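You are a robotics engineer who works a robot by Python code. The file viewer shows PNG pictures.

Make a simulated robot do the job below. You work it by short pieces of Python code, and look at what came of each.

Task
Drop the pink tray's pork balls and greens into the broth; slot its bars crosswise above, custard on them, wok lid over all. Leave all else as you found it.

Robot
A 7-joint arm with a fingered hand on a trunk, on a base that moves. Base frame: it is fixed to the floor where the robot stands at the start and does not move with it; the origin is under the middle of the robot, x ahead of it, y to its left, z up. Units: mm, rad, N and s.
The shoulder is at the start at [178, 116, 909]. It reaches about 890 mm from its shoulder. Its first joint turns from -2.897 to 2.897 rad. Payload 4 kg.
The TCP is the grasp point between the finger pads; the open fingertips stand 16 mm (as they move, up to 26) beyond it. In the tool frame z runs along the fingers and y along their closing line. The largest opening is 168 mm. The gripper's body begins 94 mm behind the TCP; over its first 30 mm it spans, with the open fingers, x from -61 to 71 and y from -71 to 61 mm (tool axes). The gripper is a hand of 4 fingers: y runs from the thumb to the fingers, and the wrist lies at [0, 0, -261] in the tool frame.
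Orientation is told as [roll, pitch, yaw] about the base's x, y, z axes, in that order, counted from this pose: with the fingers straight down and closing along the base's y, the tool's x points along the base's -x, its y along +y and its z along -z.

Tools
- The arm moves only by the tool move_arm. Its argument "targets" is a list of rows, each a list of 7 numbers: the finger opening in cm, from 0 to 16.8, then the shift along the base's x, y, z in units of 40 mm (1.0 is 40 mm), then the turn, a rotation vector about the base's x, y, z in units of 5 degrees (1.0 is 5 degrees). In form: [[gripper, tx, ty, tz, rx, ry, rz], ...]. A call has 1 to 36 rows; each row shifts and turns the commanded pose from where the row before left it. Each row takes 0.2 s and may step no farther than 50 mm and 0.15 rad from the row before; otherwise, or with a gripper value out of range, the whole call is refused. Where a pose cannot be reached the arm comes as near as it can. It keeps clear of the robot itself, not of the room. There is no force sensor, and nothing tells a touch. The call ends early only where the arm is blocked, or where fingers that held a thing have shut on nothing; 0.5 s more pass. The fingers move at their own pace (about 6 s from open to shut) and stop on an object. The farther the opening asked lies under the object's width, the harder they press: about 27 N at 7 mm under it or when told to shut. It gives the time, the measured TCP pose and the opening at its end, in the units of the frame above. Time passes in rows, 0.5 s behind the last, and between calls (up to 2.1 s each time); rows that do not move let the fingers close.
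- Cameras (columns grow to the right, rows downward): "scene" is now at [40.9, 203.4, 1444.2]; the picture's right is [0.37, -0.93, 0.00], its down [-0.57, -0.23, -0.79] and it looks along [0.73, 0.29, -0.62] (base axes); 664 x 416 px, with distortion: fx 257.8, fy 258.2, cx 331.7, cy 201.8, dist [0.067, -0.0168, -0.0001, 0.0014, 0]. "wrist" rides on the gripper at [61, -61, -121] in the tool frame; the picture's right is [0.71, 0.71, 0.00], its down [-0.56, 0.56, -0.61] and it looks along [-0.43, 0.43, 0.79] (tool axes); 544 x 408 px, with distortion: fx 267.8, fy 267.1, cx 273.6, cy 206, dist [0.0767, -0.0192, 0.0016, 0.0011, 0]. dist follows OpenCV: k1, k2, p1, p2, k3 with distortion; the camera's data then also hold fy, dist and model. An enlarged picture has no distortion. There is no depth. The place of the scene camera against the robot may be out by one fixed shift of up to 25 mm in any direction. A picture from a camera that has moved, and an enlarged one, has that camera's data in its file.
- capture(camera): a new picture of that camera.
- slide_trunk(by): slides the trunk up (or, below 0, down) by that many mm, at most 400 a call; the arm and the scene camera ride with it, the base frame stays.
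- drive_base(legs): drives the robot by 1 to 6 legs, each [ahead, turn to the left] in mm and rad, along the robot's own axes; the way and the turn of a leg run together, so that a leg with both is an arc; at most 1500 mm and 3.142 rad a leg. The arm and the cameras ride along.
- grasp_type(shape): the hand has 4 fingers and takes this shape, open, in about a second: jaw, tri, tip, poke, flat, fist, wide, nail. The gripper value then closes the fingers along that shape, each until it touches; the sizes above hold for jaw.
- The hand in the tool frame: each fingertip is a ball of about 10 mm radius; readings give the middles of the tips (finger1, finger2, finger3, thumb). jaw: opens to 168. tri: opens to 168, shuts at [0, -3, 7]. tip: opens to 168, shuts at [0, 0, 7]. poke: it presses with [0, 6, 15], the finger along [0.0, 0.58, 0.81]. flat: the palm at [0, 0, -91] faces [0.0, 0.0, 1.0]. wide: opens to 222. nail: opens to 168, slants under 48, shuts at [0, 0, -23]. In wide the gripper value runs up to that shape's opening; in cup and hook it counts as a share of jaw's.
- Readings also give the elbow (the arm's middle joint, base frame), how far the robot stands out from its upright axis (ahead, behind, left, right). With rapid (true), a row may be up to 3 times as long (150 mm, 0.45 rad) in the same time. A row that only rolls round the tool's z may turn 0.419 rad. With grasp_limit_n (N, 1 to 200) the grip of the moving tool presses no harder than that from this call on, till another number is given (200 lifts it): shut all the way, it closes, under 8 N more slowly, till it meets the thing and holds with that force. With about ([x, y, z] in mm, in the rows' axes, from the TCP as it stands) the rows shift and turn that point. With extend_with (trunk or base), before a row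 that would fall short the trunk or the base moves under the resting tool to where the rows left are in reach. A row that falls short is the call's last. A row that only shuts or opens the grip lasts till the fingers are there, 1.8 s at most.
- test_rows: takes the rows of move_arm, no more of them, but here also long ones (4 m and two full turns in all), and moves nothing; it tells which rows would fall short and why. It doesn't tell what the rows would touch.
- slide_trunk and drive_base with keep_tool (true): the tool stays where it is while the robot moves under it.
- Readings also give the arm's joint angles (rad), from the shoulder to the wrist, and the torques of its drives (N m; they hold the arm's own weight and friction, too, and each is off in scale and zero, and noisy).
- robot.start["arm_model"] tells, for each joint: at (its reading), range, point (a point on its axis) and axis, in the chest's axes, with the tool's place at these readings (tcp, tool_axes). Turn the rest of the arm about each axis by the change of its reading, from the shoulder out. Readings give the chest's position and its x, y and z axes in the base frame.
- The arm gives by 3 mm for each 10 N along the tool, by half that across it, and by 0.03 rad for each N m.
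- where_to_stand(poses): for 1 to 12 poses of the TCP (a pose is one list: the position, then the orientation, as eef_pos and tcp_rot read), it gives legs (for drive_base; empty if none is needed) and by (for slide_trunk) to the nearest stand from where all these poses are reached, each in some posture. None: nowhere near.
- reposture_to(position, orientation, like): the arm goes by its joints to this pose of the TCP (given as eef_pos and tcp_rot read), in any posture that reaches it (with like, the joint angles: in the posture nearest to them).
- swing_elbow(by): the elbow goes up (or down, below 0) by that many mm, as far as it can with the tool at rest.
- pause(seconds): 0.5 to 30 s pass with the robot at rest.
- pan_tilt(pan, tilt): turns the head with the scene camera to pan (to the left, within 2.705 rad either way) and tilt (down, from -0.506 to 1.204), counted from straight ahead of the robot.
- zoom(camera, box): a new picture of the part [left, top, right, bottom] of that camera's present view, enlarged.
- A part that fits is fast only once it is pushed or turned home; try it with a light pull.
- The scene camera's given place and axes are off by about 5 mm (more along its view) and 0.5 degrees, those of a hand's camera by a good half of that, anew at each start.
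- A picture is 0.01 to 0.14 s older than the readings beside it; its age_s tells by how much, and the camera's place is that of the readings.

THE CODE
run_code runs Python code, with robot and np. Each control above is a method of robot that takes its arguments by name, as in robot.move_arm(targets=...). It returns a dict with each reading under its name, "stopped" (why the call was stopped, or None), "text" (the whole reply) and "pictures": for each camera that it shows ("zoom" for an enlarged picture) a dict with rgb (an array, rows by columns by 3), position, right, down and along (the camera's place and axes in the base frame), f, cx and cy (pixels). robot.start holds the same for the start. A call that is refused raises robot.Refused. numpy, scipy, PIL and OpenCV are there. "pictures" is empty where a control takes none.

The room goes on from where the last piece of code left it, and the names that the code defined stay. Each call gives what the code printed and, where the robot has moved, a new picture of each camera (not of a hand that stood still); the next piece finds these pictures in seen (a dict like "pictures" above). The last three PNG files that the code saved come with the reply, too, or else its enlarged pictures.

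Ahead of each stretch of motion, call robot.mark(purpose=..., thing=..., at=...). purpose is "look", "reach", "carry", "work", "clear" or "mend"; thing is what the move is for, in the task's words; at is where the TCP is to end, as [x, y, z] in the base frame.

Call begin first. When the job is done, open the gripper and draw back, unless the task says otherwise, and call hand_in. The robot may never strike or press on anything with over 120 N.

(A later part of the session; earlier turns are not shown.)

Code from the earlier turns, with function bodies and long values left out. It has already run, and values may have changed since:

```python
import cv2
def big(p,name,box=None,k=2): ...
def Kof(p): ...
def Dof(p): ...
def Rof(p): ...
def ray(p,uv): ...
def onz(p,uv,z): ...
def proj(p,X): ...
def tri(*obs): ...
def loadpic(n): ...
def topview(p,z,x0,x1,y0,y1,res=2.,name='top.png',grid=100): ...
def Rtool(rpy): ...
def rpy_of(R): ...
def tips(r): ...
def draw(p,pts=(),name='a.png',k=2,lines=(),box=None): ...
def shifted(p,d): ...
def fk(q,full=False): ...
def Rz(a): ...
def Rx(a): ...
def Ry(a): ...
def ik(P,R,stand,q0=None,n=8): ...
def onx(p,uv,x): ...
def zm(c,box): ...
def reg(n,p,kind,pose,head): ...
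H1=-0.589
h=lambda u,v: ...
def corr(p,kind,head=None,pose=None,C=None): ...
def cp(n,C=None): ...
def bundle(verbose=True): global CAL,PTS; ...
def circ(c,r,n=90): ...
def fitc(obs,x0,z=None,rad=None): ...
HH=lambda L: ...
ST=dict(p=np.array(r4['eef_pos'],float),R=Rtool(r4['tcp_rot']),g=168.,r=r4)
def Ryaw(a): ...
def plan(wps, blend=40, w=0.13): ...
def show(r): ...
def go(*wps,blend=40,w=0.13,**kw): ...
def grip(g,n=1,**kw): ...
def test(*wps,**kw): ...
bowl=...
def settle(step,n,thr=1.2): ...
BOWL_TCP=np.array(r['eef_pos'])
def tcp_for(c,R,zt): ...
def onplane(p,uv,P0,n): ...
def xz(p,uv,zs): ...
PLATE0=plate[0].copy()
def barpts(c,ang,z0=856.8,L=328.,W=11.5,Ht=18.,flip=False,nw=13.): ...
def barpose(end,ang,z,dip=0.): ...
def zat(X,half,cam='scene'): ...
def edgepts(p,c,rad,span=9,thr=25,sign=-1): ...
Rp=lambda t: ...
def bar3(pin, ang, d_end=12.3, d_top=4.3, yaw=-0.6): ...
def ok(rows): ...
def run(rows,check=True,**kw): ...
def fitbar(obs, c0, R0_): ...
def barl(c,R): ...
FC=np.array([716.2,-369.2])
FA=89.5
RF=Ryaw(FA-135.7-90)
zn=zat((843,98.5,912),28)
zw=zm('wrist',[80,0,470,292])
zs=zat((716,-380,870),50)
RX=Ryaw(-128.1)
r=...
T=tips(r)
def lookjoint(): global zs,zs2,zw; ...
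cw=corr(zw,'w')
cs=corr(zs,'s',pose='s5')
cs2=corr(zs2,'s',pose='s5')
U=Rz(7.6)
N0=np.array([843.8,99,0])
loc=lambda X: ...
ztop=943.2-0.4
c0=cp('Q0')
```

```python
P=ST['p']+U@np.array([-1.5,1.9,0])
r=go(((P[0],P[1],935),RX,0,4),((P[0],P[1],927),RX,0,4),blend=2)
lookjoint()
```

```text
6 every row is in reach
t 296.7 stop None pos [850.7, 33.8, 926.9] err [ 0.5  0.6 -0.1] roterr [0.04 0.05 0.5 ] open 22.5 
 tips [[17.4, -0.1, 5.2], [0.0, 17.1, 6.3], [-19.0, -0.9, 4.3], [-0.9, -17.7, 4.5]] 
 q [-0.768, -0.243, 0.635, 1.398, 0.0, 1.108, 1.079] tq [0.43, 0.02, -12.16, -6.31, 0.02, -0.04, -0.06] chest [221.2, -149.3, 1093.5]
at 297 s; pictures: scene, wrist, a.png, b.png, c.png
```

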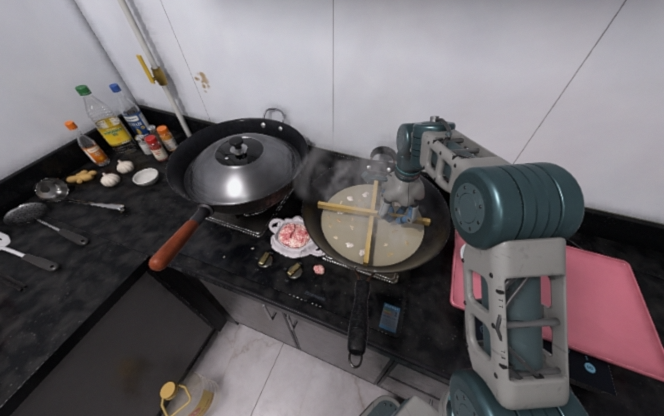

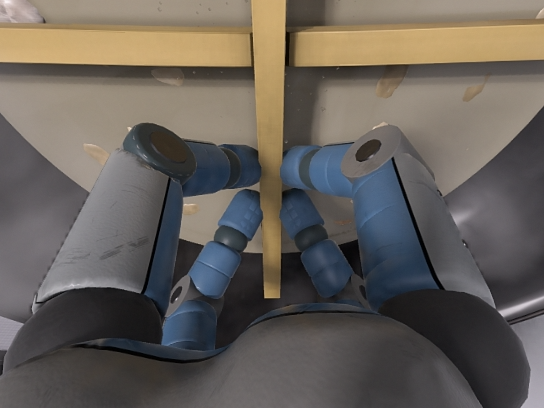

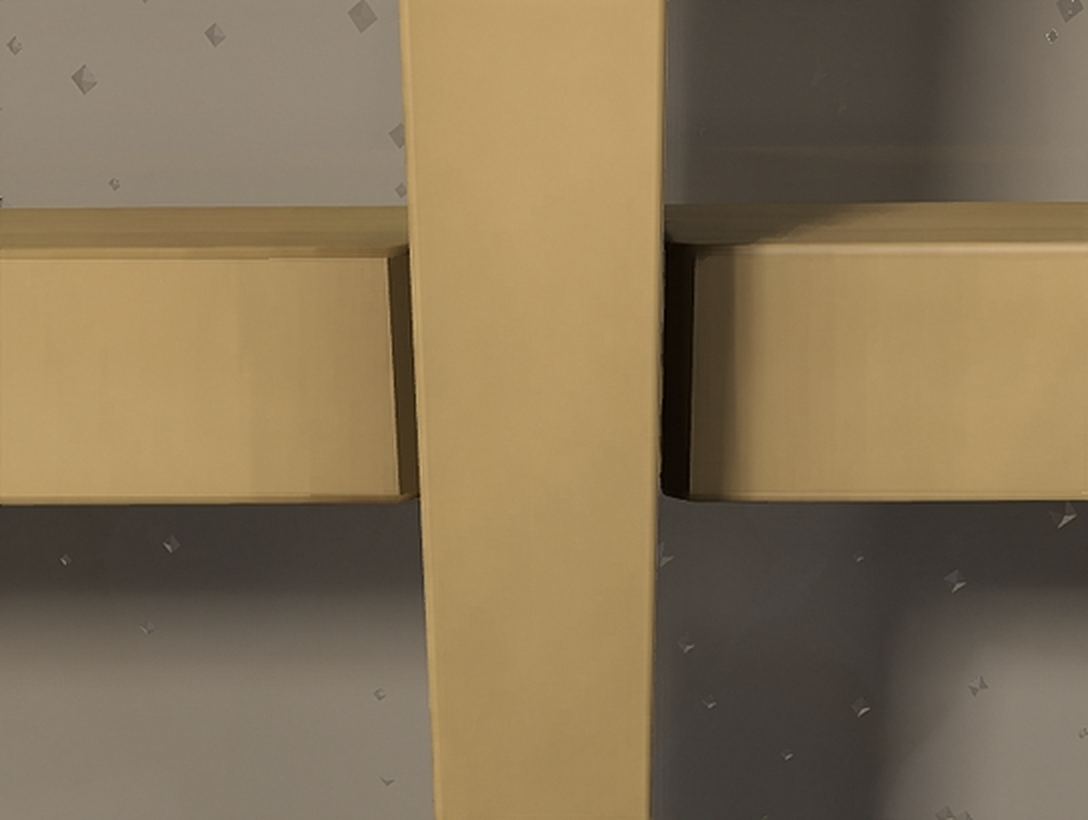

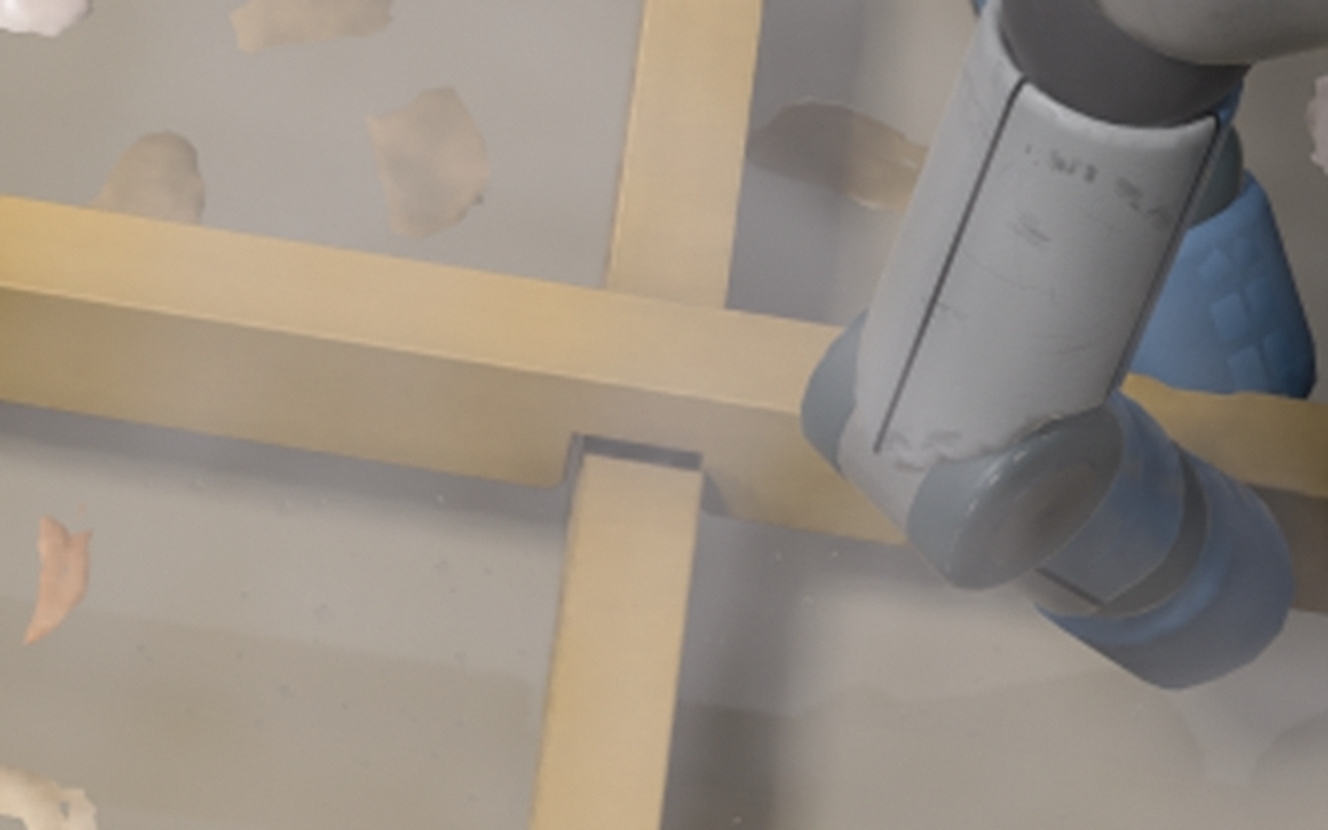

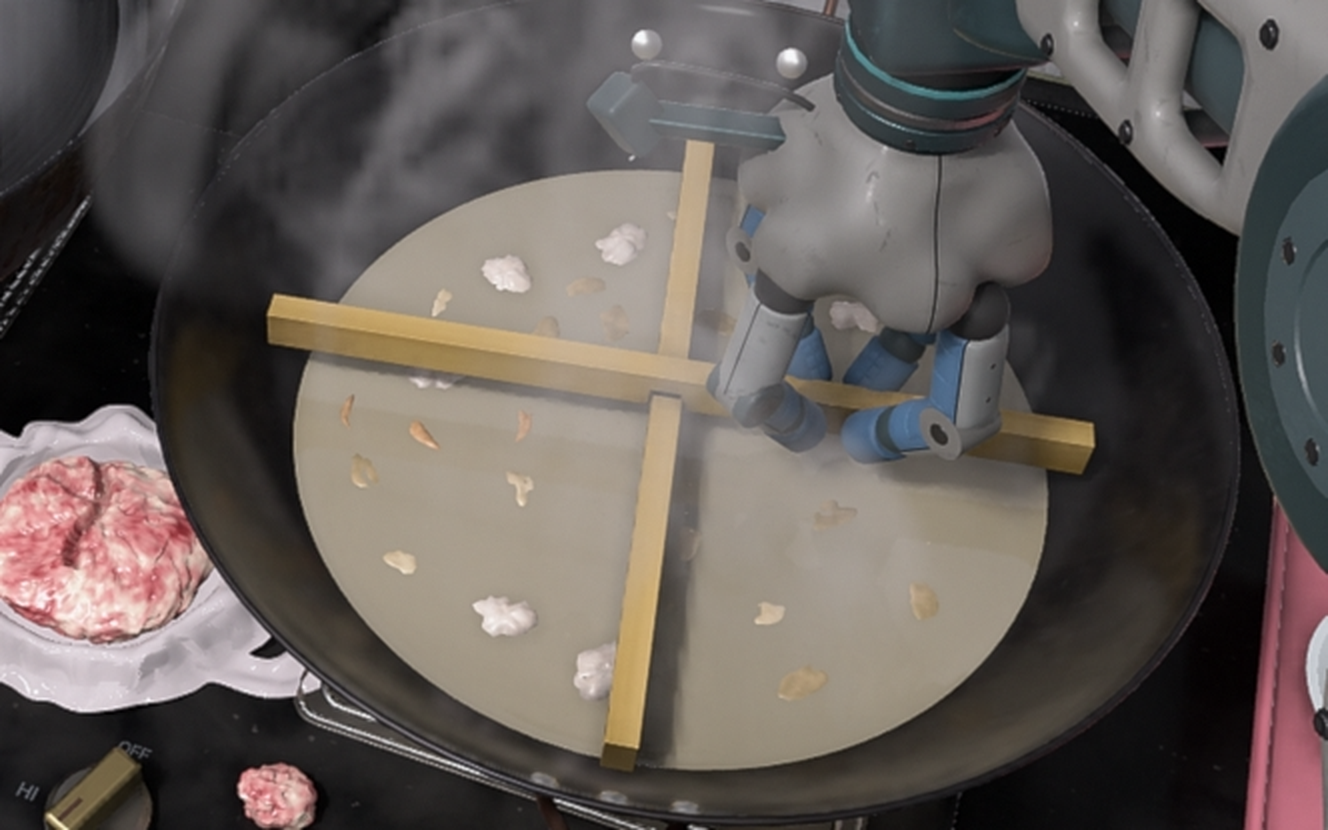

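```python
robot.mark(purpose='work',thing='bars: press the cross joint home',at=[850.4,33,915])
P=ST['p']+U@np.array([0.25,-0.2,0])
r=go(((P[0],P[1],914.5),RX,0,3))
lookjoint()
```

```text
6 every row is in reach
t 298.4 stop None pos [851.7, 33.4, 916.6] err [1.3 0.4 2.1] roterr [ 0.13 -0.03  0.5 ] open 23.3 
 tips [[17.4, -0.1, 5.2], [0.0, 17.1, 6.3], [-19.0, -0.9, 4.3], [-0.9, -17.7, 4.5]] 
 q [-0.766, -0.244, 0.653, 1.407, 0.0, 1.082, 1.079] tq [0.33, 0.07, -10.49, -5.3, 0.02, -0.2, -0.02] chest [220.8, -149.4, 1093.5]
at 298 s; pictures: scene, wrist, a.png, b.png, c.png
```

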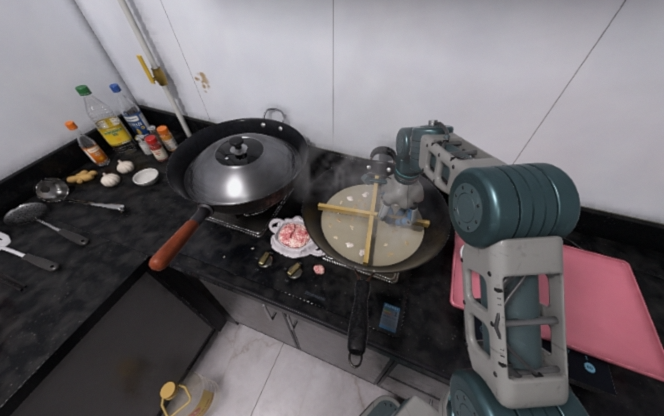

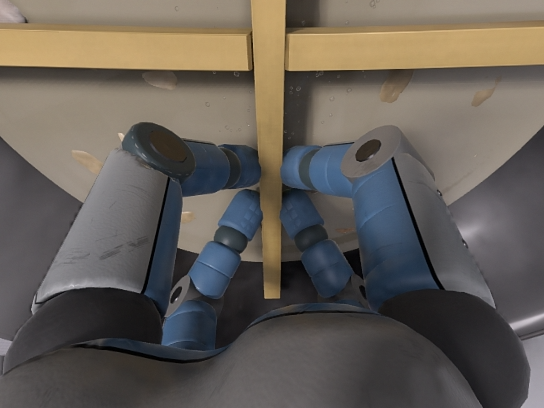

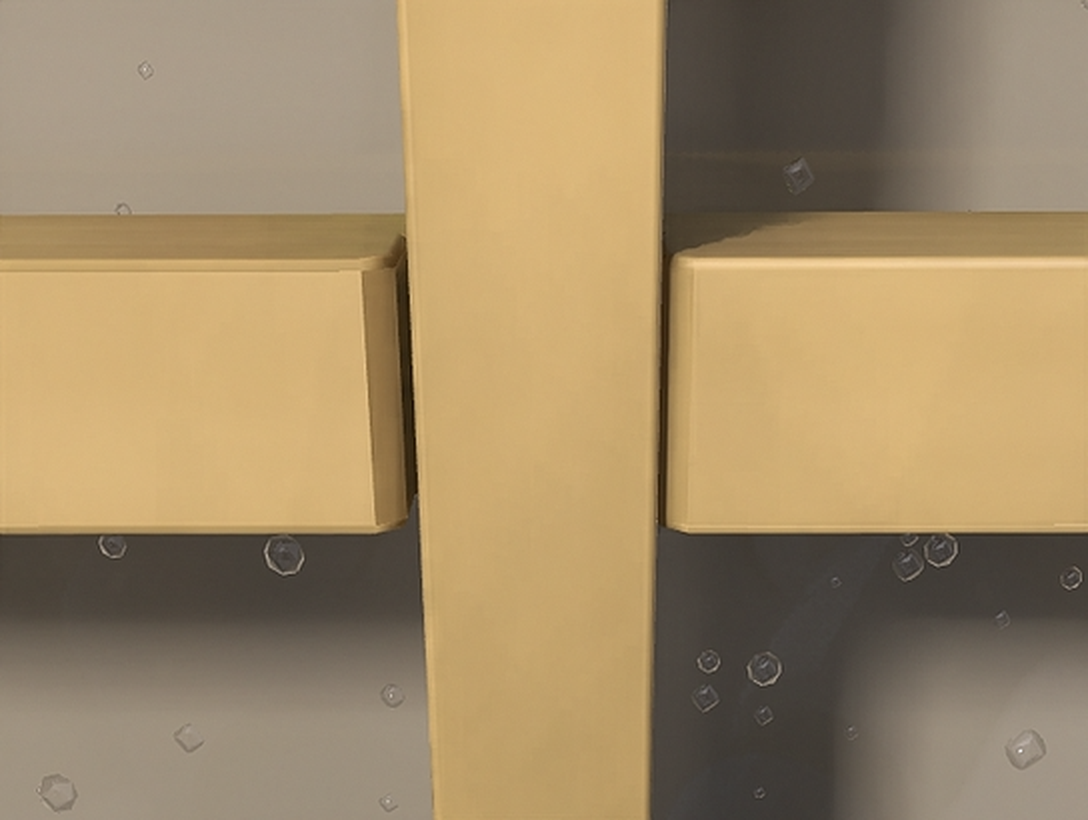

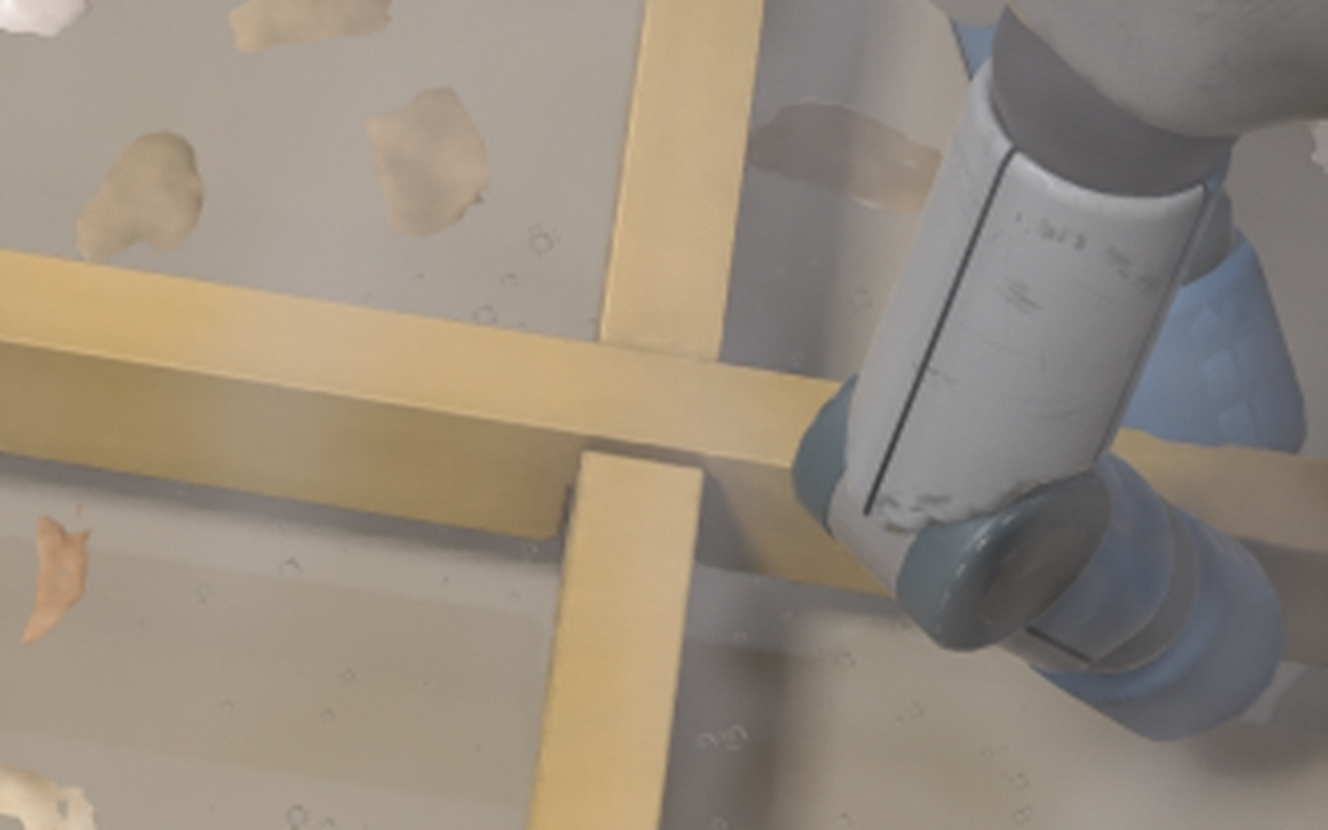

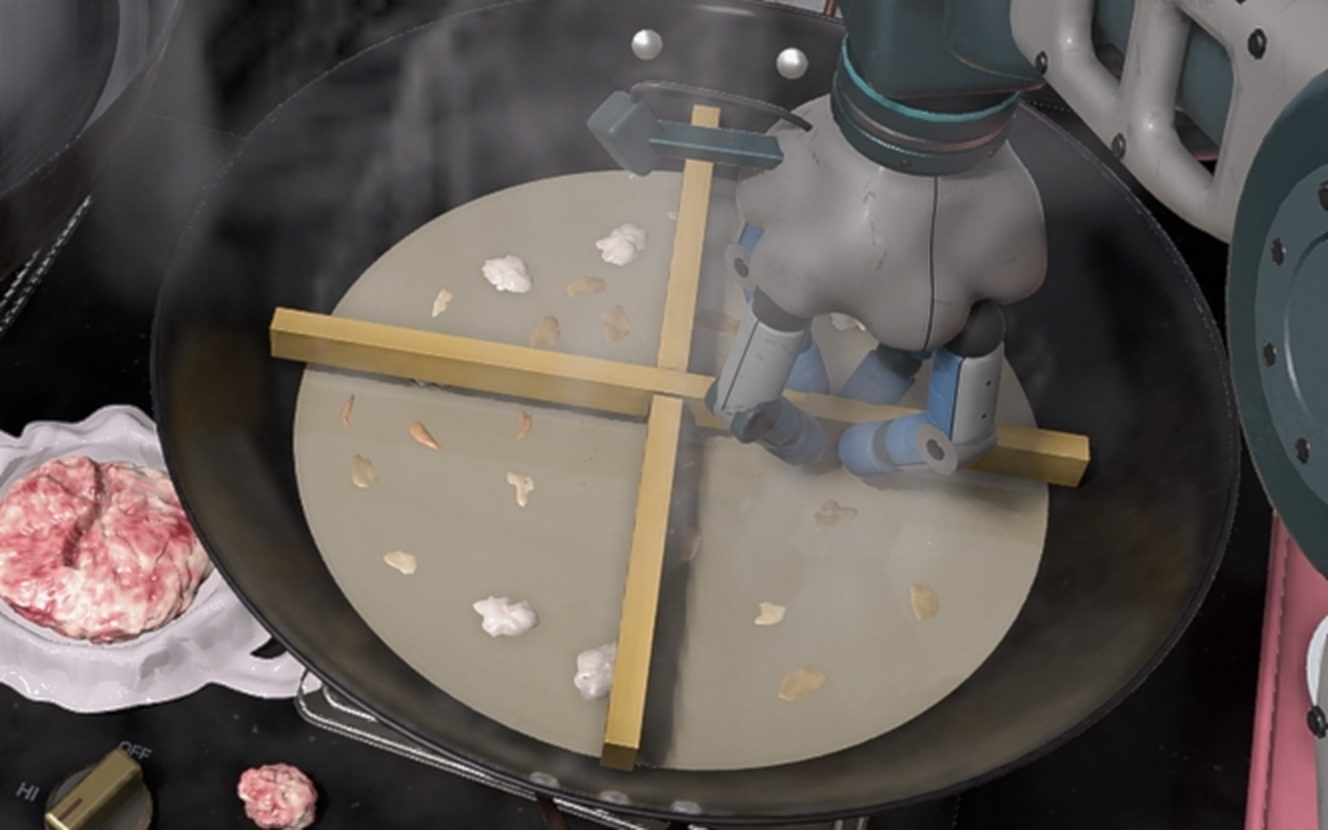

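```python
c=cp('P2')
x,e=fitc([(c,HH([(325,82),(345,43),(400,29),(470,48),(520,100),(533,150),(510,190),(460,201),(400,186),(345,137)]))],[827,-216,867,52],z=867);print(x,e,PLATE0,BOWL_TCP,bowl)
draw(c,name='a.png',lines=[circ(x,x[3]),circ([726.7,-334.1,867],52)])
PL=x
```

```text
[ 828.9 -215.5  867.    52.7] 0.76 [ 726.7 -334.1  867.2   52.1] [ 624.3 -693.5  835.1] (array([ 758.7, -486.3,  897.6,   67.7]), 0.79)
at 298 s; pictures: a.png
```

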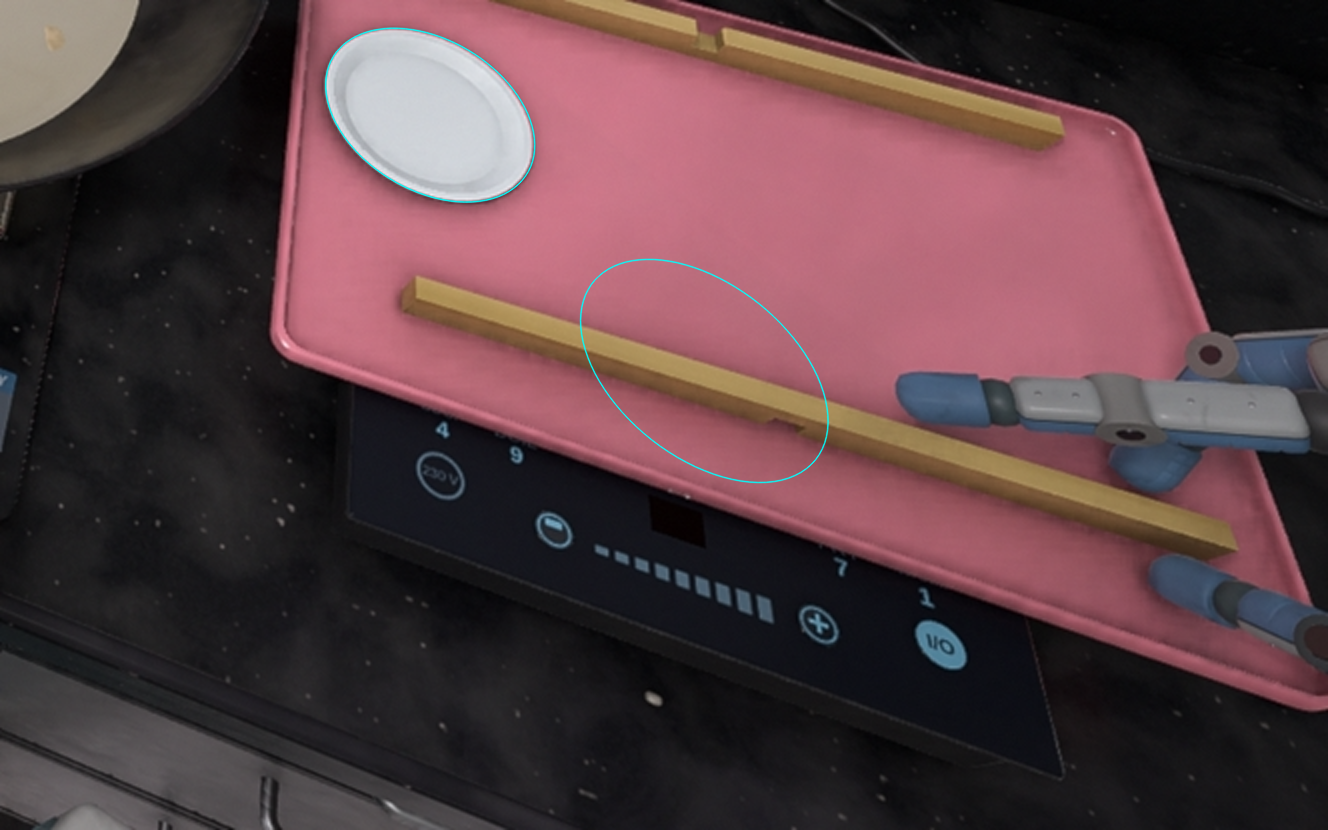

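```python
robot.mark(purpose='clear',thing='bar (notch down)',at=[850,33,1000])
r=run([[0,0,0,1.5/40,0,0,0],[4.5,0,0,0,0,0,0]])
zw=zm('wrist',[200,0,340,105]);big(zw,'c.png')
robot.mark(purpose='reach',thing='empty plate (to set it back)',at=[828.4,-215.6,879.4])
P=ST['p'].copy();RP=Ryaw(-130)
r=go(((P[0],P[1],945),RX,55,12),((848,20,1003),RX,55,22),((829,-210,1003),RP,55,32),((828.4,-215.6,900),RP,55,22),((828.4,-215.6,879.4),RP,55,6),blend=45,grasp_limit_n=200)
T=tips(r);print(T.round(1))
zs=zat((843,98.5,918),22);big(zs,'a.png');reg('R0',zs,'s','s5',H1)
zs2=zat((842,-20,900),130);big(zs2,'b.png');reg('R1',zs2,'s','s5',H1)
```

```text
2 every row is in reach
t 299.9 stop None pos [852.2, 34.0, 916.2] err [1.8 1.  0.2] roterr [0.04 0.05 0.5 ] open 46.4 
 tips [[31.6, -0.1, 6.2], [0.2, 32.5, 6.0], [-32.8, 0.6, 7.4], [0.1, -32.2, 6.2]] 
 q [-0.766, -0.243, 0.653, 1.407, -0.002, 1.08, 1.079] tq [0.42, 0.06, -11.98, -6.3, 0.02, 0.02, -0.04] chest [221.2, -149.3, 1093.4]
23 every row is in reach
t 304.8 stop None pos [830.3, -214.5, 879.5] err [1.9 1.1 0.1] roterr [ 0.01 -0.16  0.05] open 54.6 
 tips [[35.6, -0.2, 6.4], [-0.5, 37.1, 7.6], [-36.9, -0.2, 7.6], [-0.8, -36.8, 7.0]] 
 q [-0.415, -0.166, 0.503, 1.801, -0.002, 0.834, 0.689] tq [0.57, -0.06, -10.07, -5.05, -0.11, -0.09, -0.04] chest [221.1, -149.4, 1093.5]
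[[ 853.  -187.1  873.2]
 [ 858.4 -238.7  872. ]
 [ 806.5 -242.7  871.8]
 [ 801.6 -191.5  872.4]]
at 305 s; pictures: scene, wrist, c.png, a.png, b.png
```

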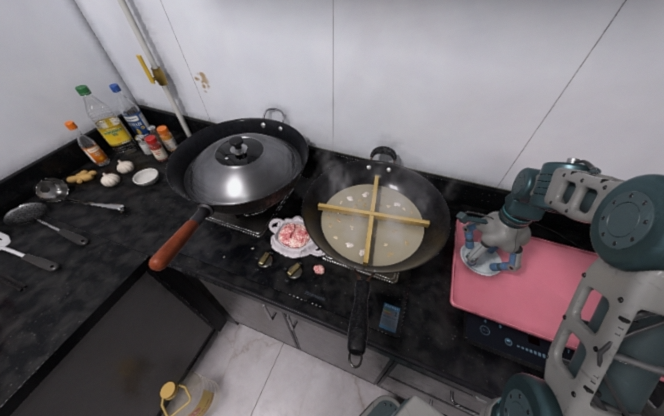

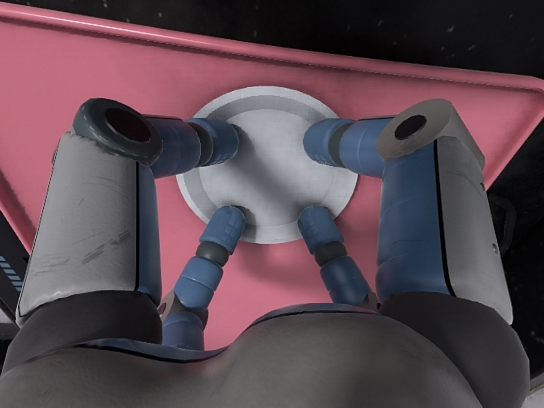

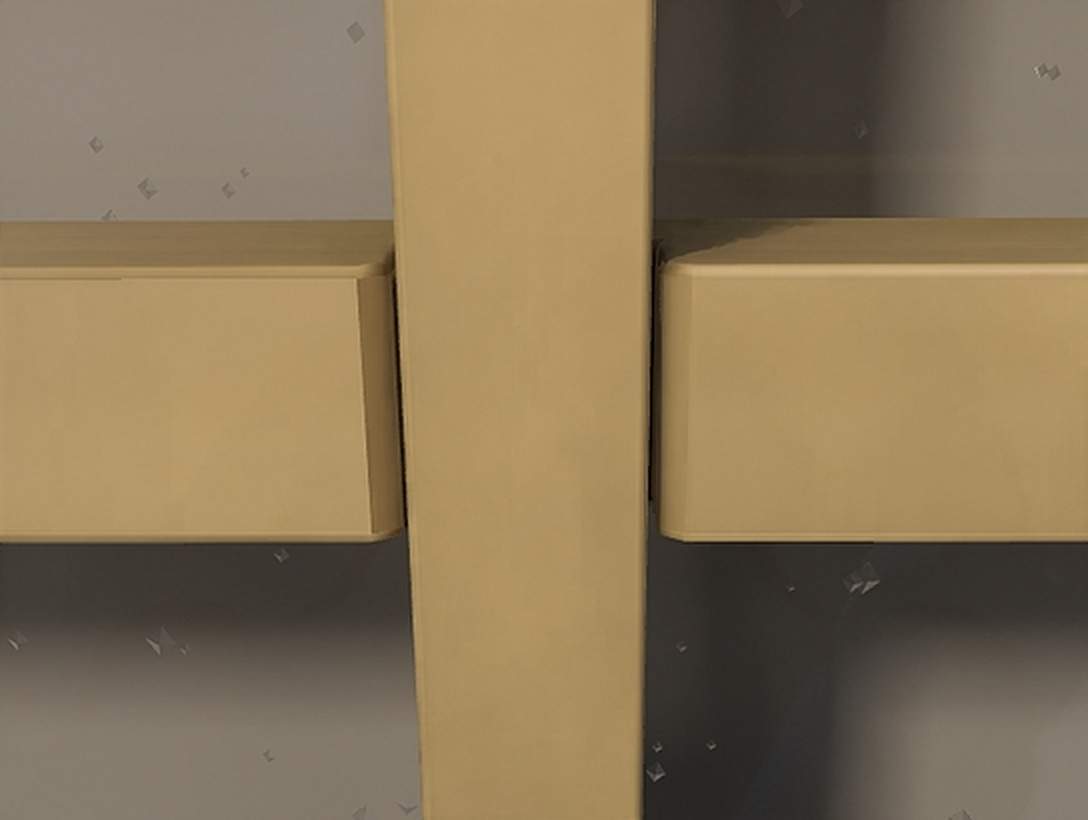

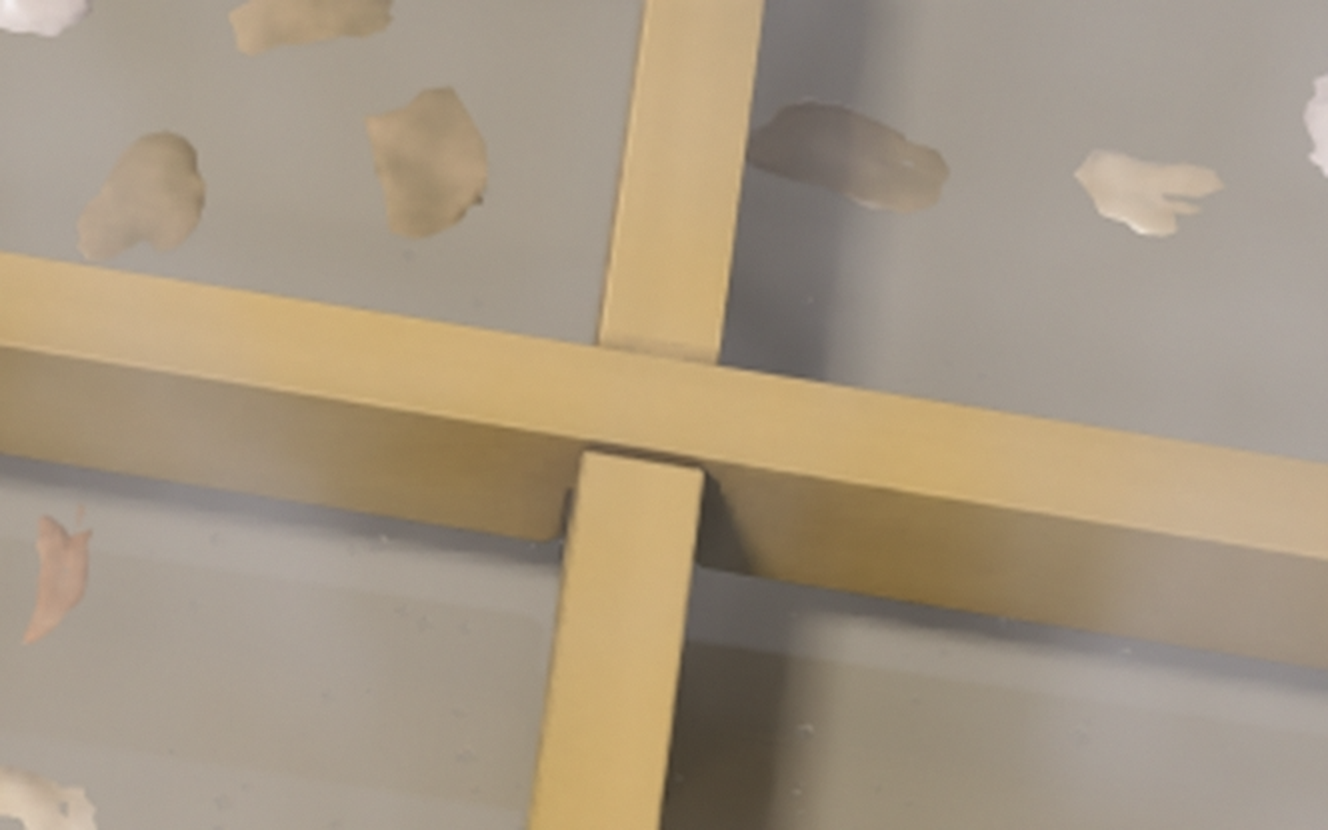

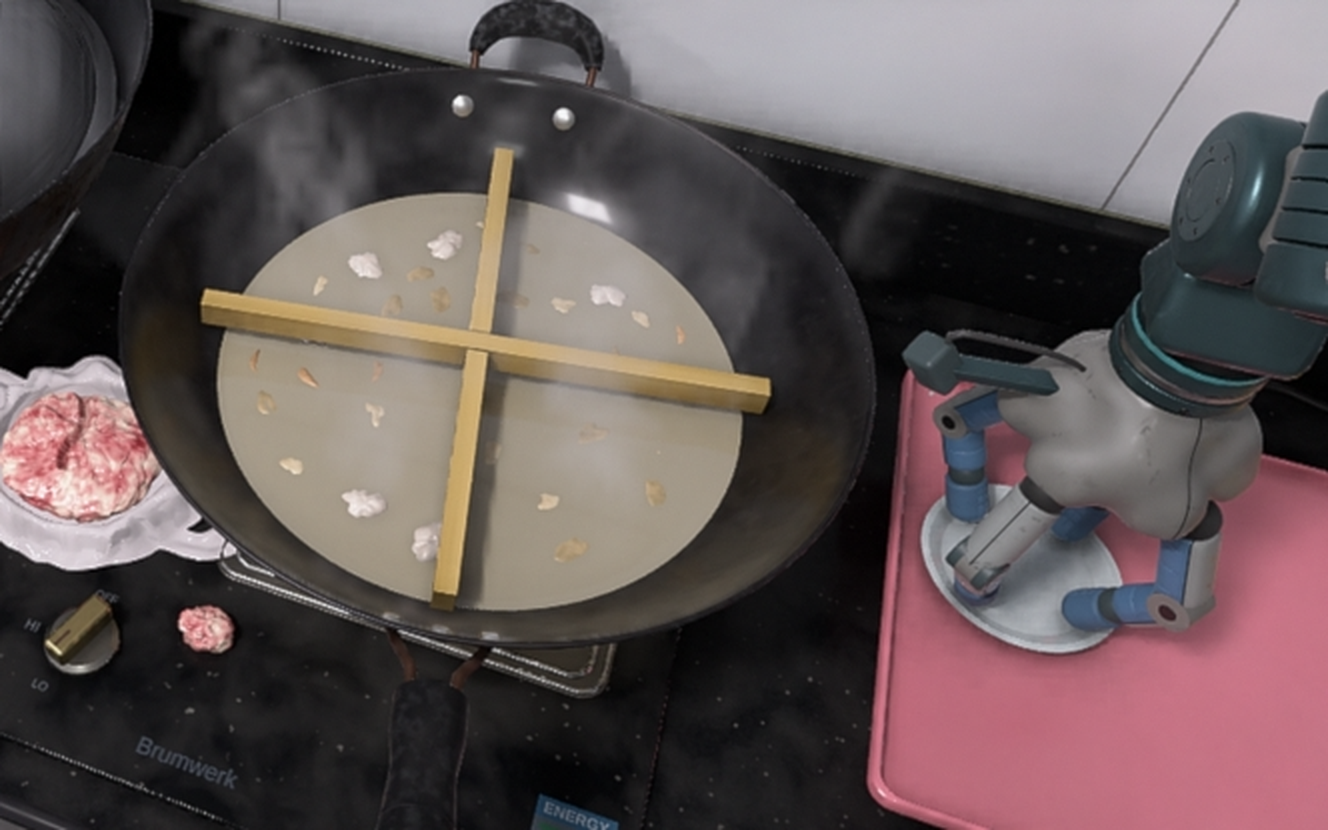

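```python
robot.mark(purpose='carry',thing='empty plate, back to its place on the tray',at=[725.5,-336,879.4])
r=go(((725.5,-336,879.4),RP,55,12))
zs=zat((727,-334,867),70);draw(corr(zs,'s',pose='s5'),name='c.png',lines=[circ([726.7,-334.1,867],52)])
zw=robot.capture(camera='wrist')['pictures']['wrist'];draw(corr(zw,'w'),name='a.png',lines=[circ([726.7,-334.1,867],52)])
```

```text
15 every row is in reach
t 308.2 stop None pos [727.5, -335.8, 880.1] err [2.  0.2 0.7] roterr [-0.18  0.15  0.05] open 54.6 
 tips [[37.1, -0.1, 6.7], [-0.5, 37.1, 7.6], [-36.9, -0.2, 7.6], [-0.8, -36.8, 7.0]] 
 q [-0.18, -0.136, 0.271, 2.169, 0.003, 0.703, 0.419] tq [-0.03, -0.06, -7.44, -4.89, 0.17, 0.2, -0.04] chest [221.0, -149.4, 1093.5]
at 308 s; pictures: scene, wrist, c.png, a.png
```

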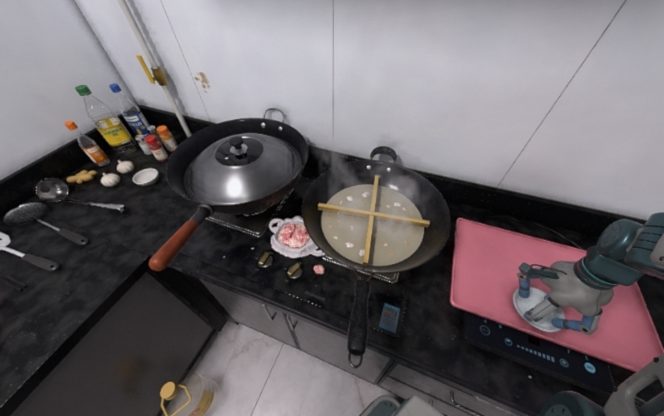

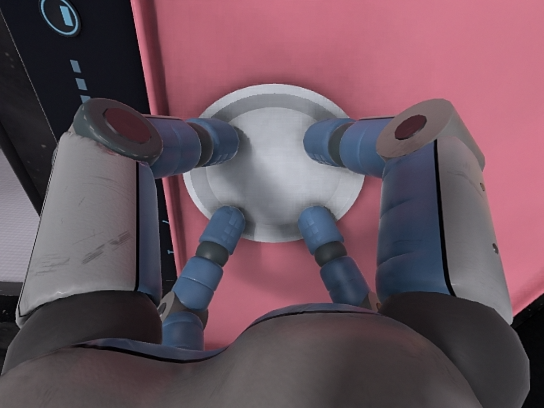

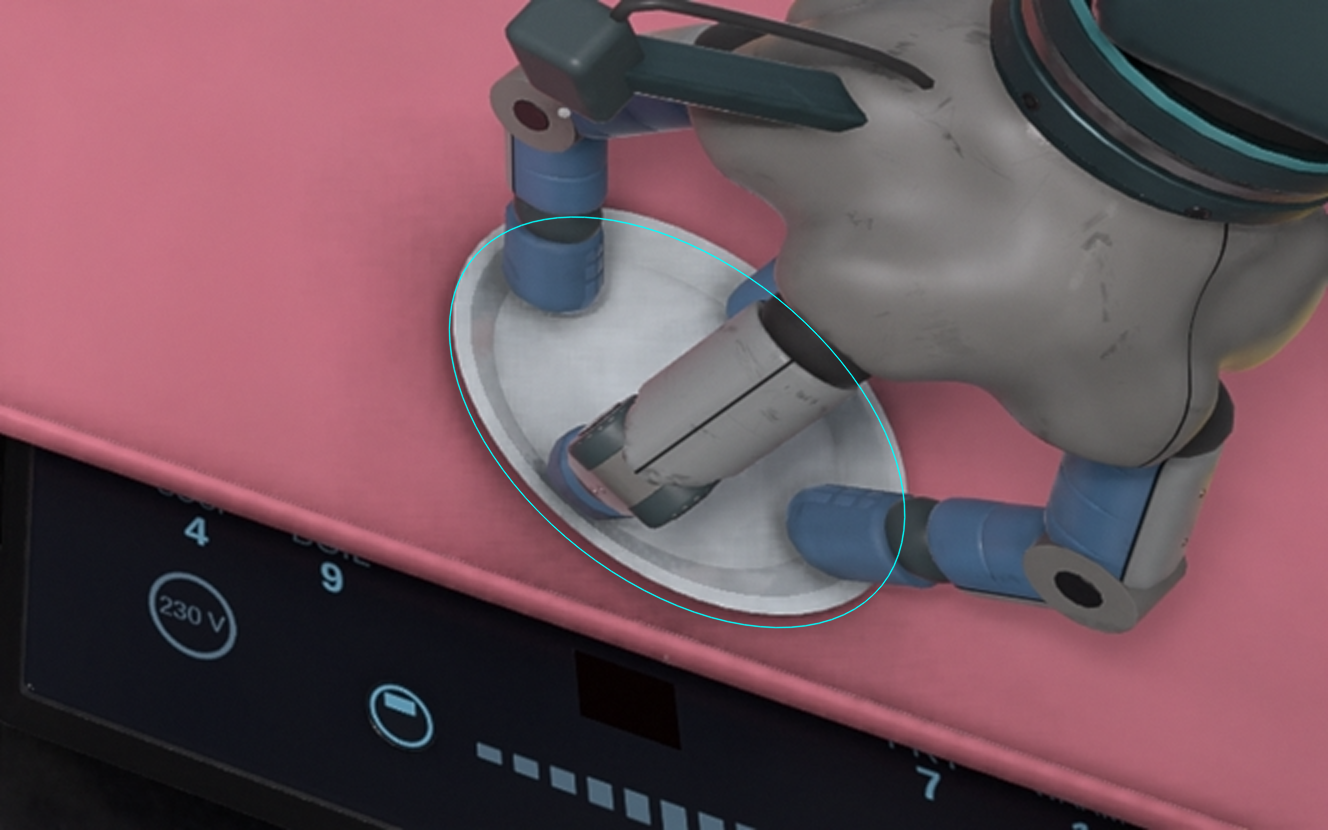

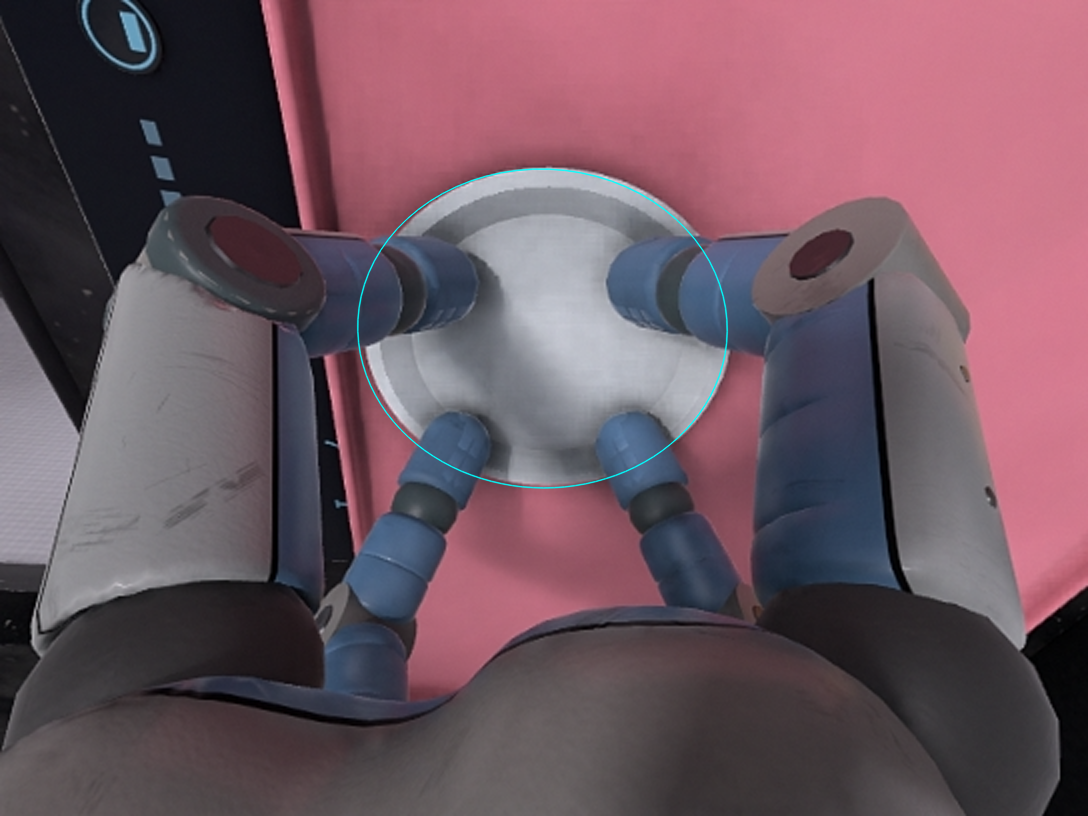

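```python
robot.mark(purpose='reach',thing='custard',at=[623,-695,834.5])
RC=Ryaw(-125)
r=go(((725.5,-336,900),RP,55,10),((715,-365,935),RP,156,16),((623,-695,925),RC,156,22),((623,-695,885),RC,156,14),blend=30)
T=tips(r);print(T.round(1))
zw=robot.capture(camera='wrist')['pictures']['wrist'];draw(corr(zw,'w'),T,name='a.png',lines=[circ([622,-696,838],67.7)])
```

```text
25 every row is in reach
t 313.7 stop None pos [624.2, -695.1, 884.8] err [ 1.2 -0.1 -0.2] roterr [-0.27 -0.09  0.15] open 156.8 
 tips [[87.5, 0.2, 6.8], [0.4, 86.8, 7.4], [-86.9, -0.1, 6.7], [0.2, -87.9, 6.1]] 
 q [0.363, 0.021, 0.696, 1.45, 0.0, 0.991, -0.363] tq [0.85, 0.13, -11.83, -6.25, 0.1, -0.01, -0.07] chest [221.0, -149.5, 1093.5]
[[ 674.4 -623.4  877.7]
 [ 695.7 -744.4  877.7]
 [ 574.5 -766.4  878.4]
 [ 552.2 -644.7  878.3]]
at 314 s; pictures: scene, wrist, a.png
```

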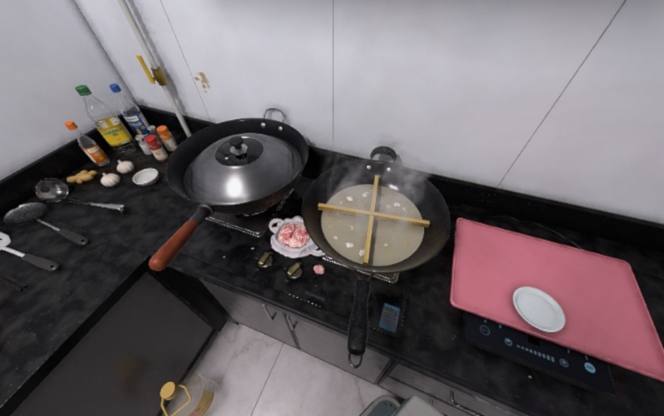

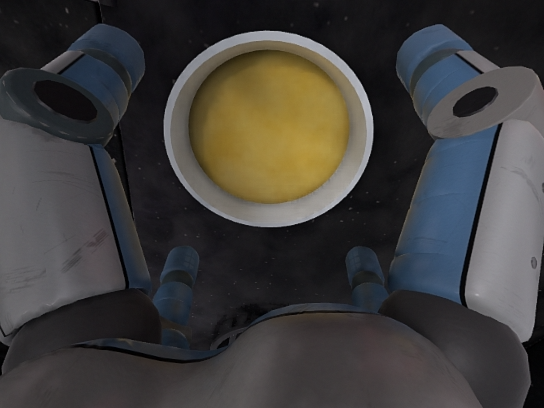

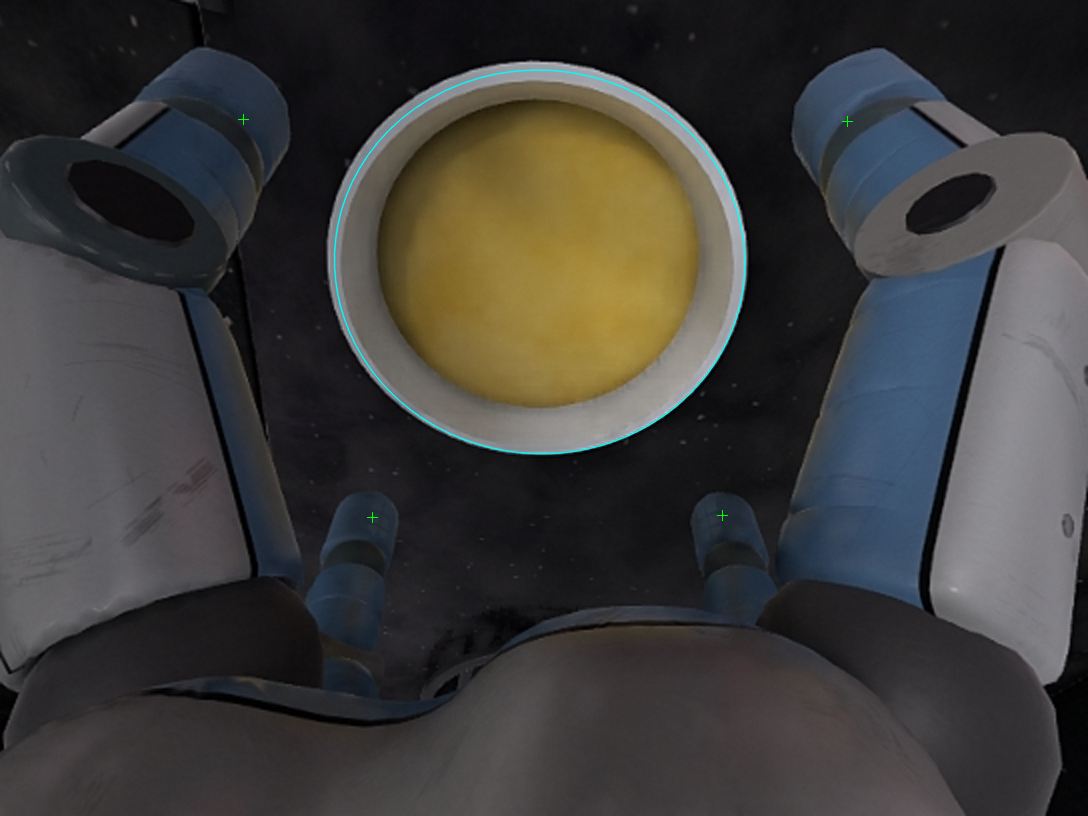

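```python
cw=corr(zw,'w')
def rimpts(p,box):
    im=p['rgb'].astype(float).sum(2)/3;m=(im>75).astype(np.uint8);x0,y0,x1,y1=box;mm=np.zeros_like(m);mm[y0:y1,x0:x1]=m[y0:y1,x0:x1]
    cs_,_=cv2.findContours(mm,cv2.RETR_EXTERNAL,cv2.CHAIN_APPROX_NONE);c_=max(cs_,key=cv2.contourArea)[:,0];return [tuple(map(float,q)) for q in c_[::8]]
x,e=fitc([(cw,rimpts(zw,(155,20,385,235)))],[622,-696,838,67.7],rad=67.6);print(x,e)
P=np.array([x[0],x[1],834.3])-np.array([0.8,0,0])
r=go(((P[0],P[1],865),RC,156,10),(P,RC,156,9),blend=5)
r=grip(0,1,grasp_limit_n=20)
T=tips(r);print(T.round(1))
zw=robot.capture(camera='wrist')['pictures']['wrist'];draw(corr(zw,'w'),T,name='a.png',lines=[circ(x,67.7)]);XB=x
```

```text
[ 620.9 -694.1  840.4   67.6] 0.2
8 every row is in reach
t 315.5 stop None pos [621.1, -695.0, 834.4] err [ 1.  -0.9  0.1] roterr [-0.27 -0.09  0.15] open 156.8 
 tips [[87.5, 0.2, 6.8], [0.4, 86.8, 7.4], [-86.9, -0.1, 6.7], [0.2, -87.9, 6.1]] 
 q [0.363, 0.023, 0.789, 1.484, 0.0, 0.864, -0.367] tq [0.45, 0.07, -12.49, -5.29, 0.06, -0.03, -0.04] chest [221.0, -149.5, 1093.5]
t 317.5 stop None pos [621.1, -695.1, 834.1] err [ 1.  -1.  -0.2] roterr [-0.28 -0.3   0.04] open 126.5 
 tips [[70.3, 0.2, 7.6], [0.3, 74.4, 7.0], [-71.7, 0.8, 7.5], [-0.2, -70.4, 7.3]] 
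 q [0.363, 0.023, 0.789, 1.485, -0.002, 0.86, -0.367] tq [0.49, 0.08, -12.92, -5.68, 0.02, -0.02, -0.04] chest [221.0, -149.6, 1093.4]
[[ 661.6 -637.6  826.4]
 [ 682.3 -737.5  827.6]
 [ 580.7 -754.4  826.7]
 [ 563.3 -655.   826.3]]
at 318 s; pictures: scene, wrist, a.png
```

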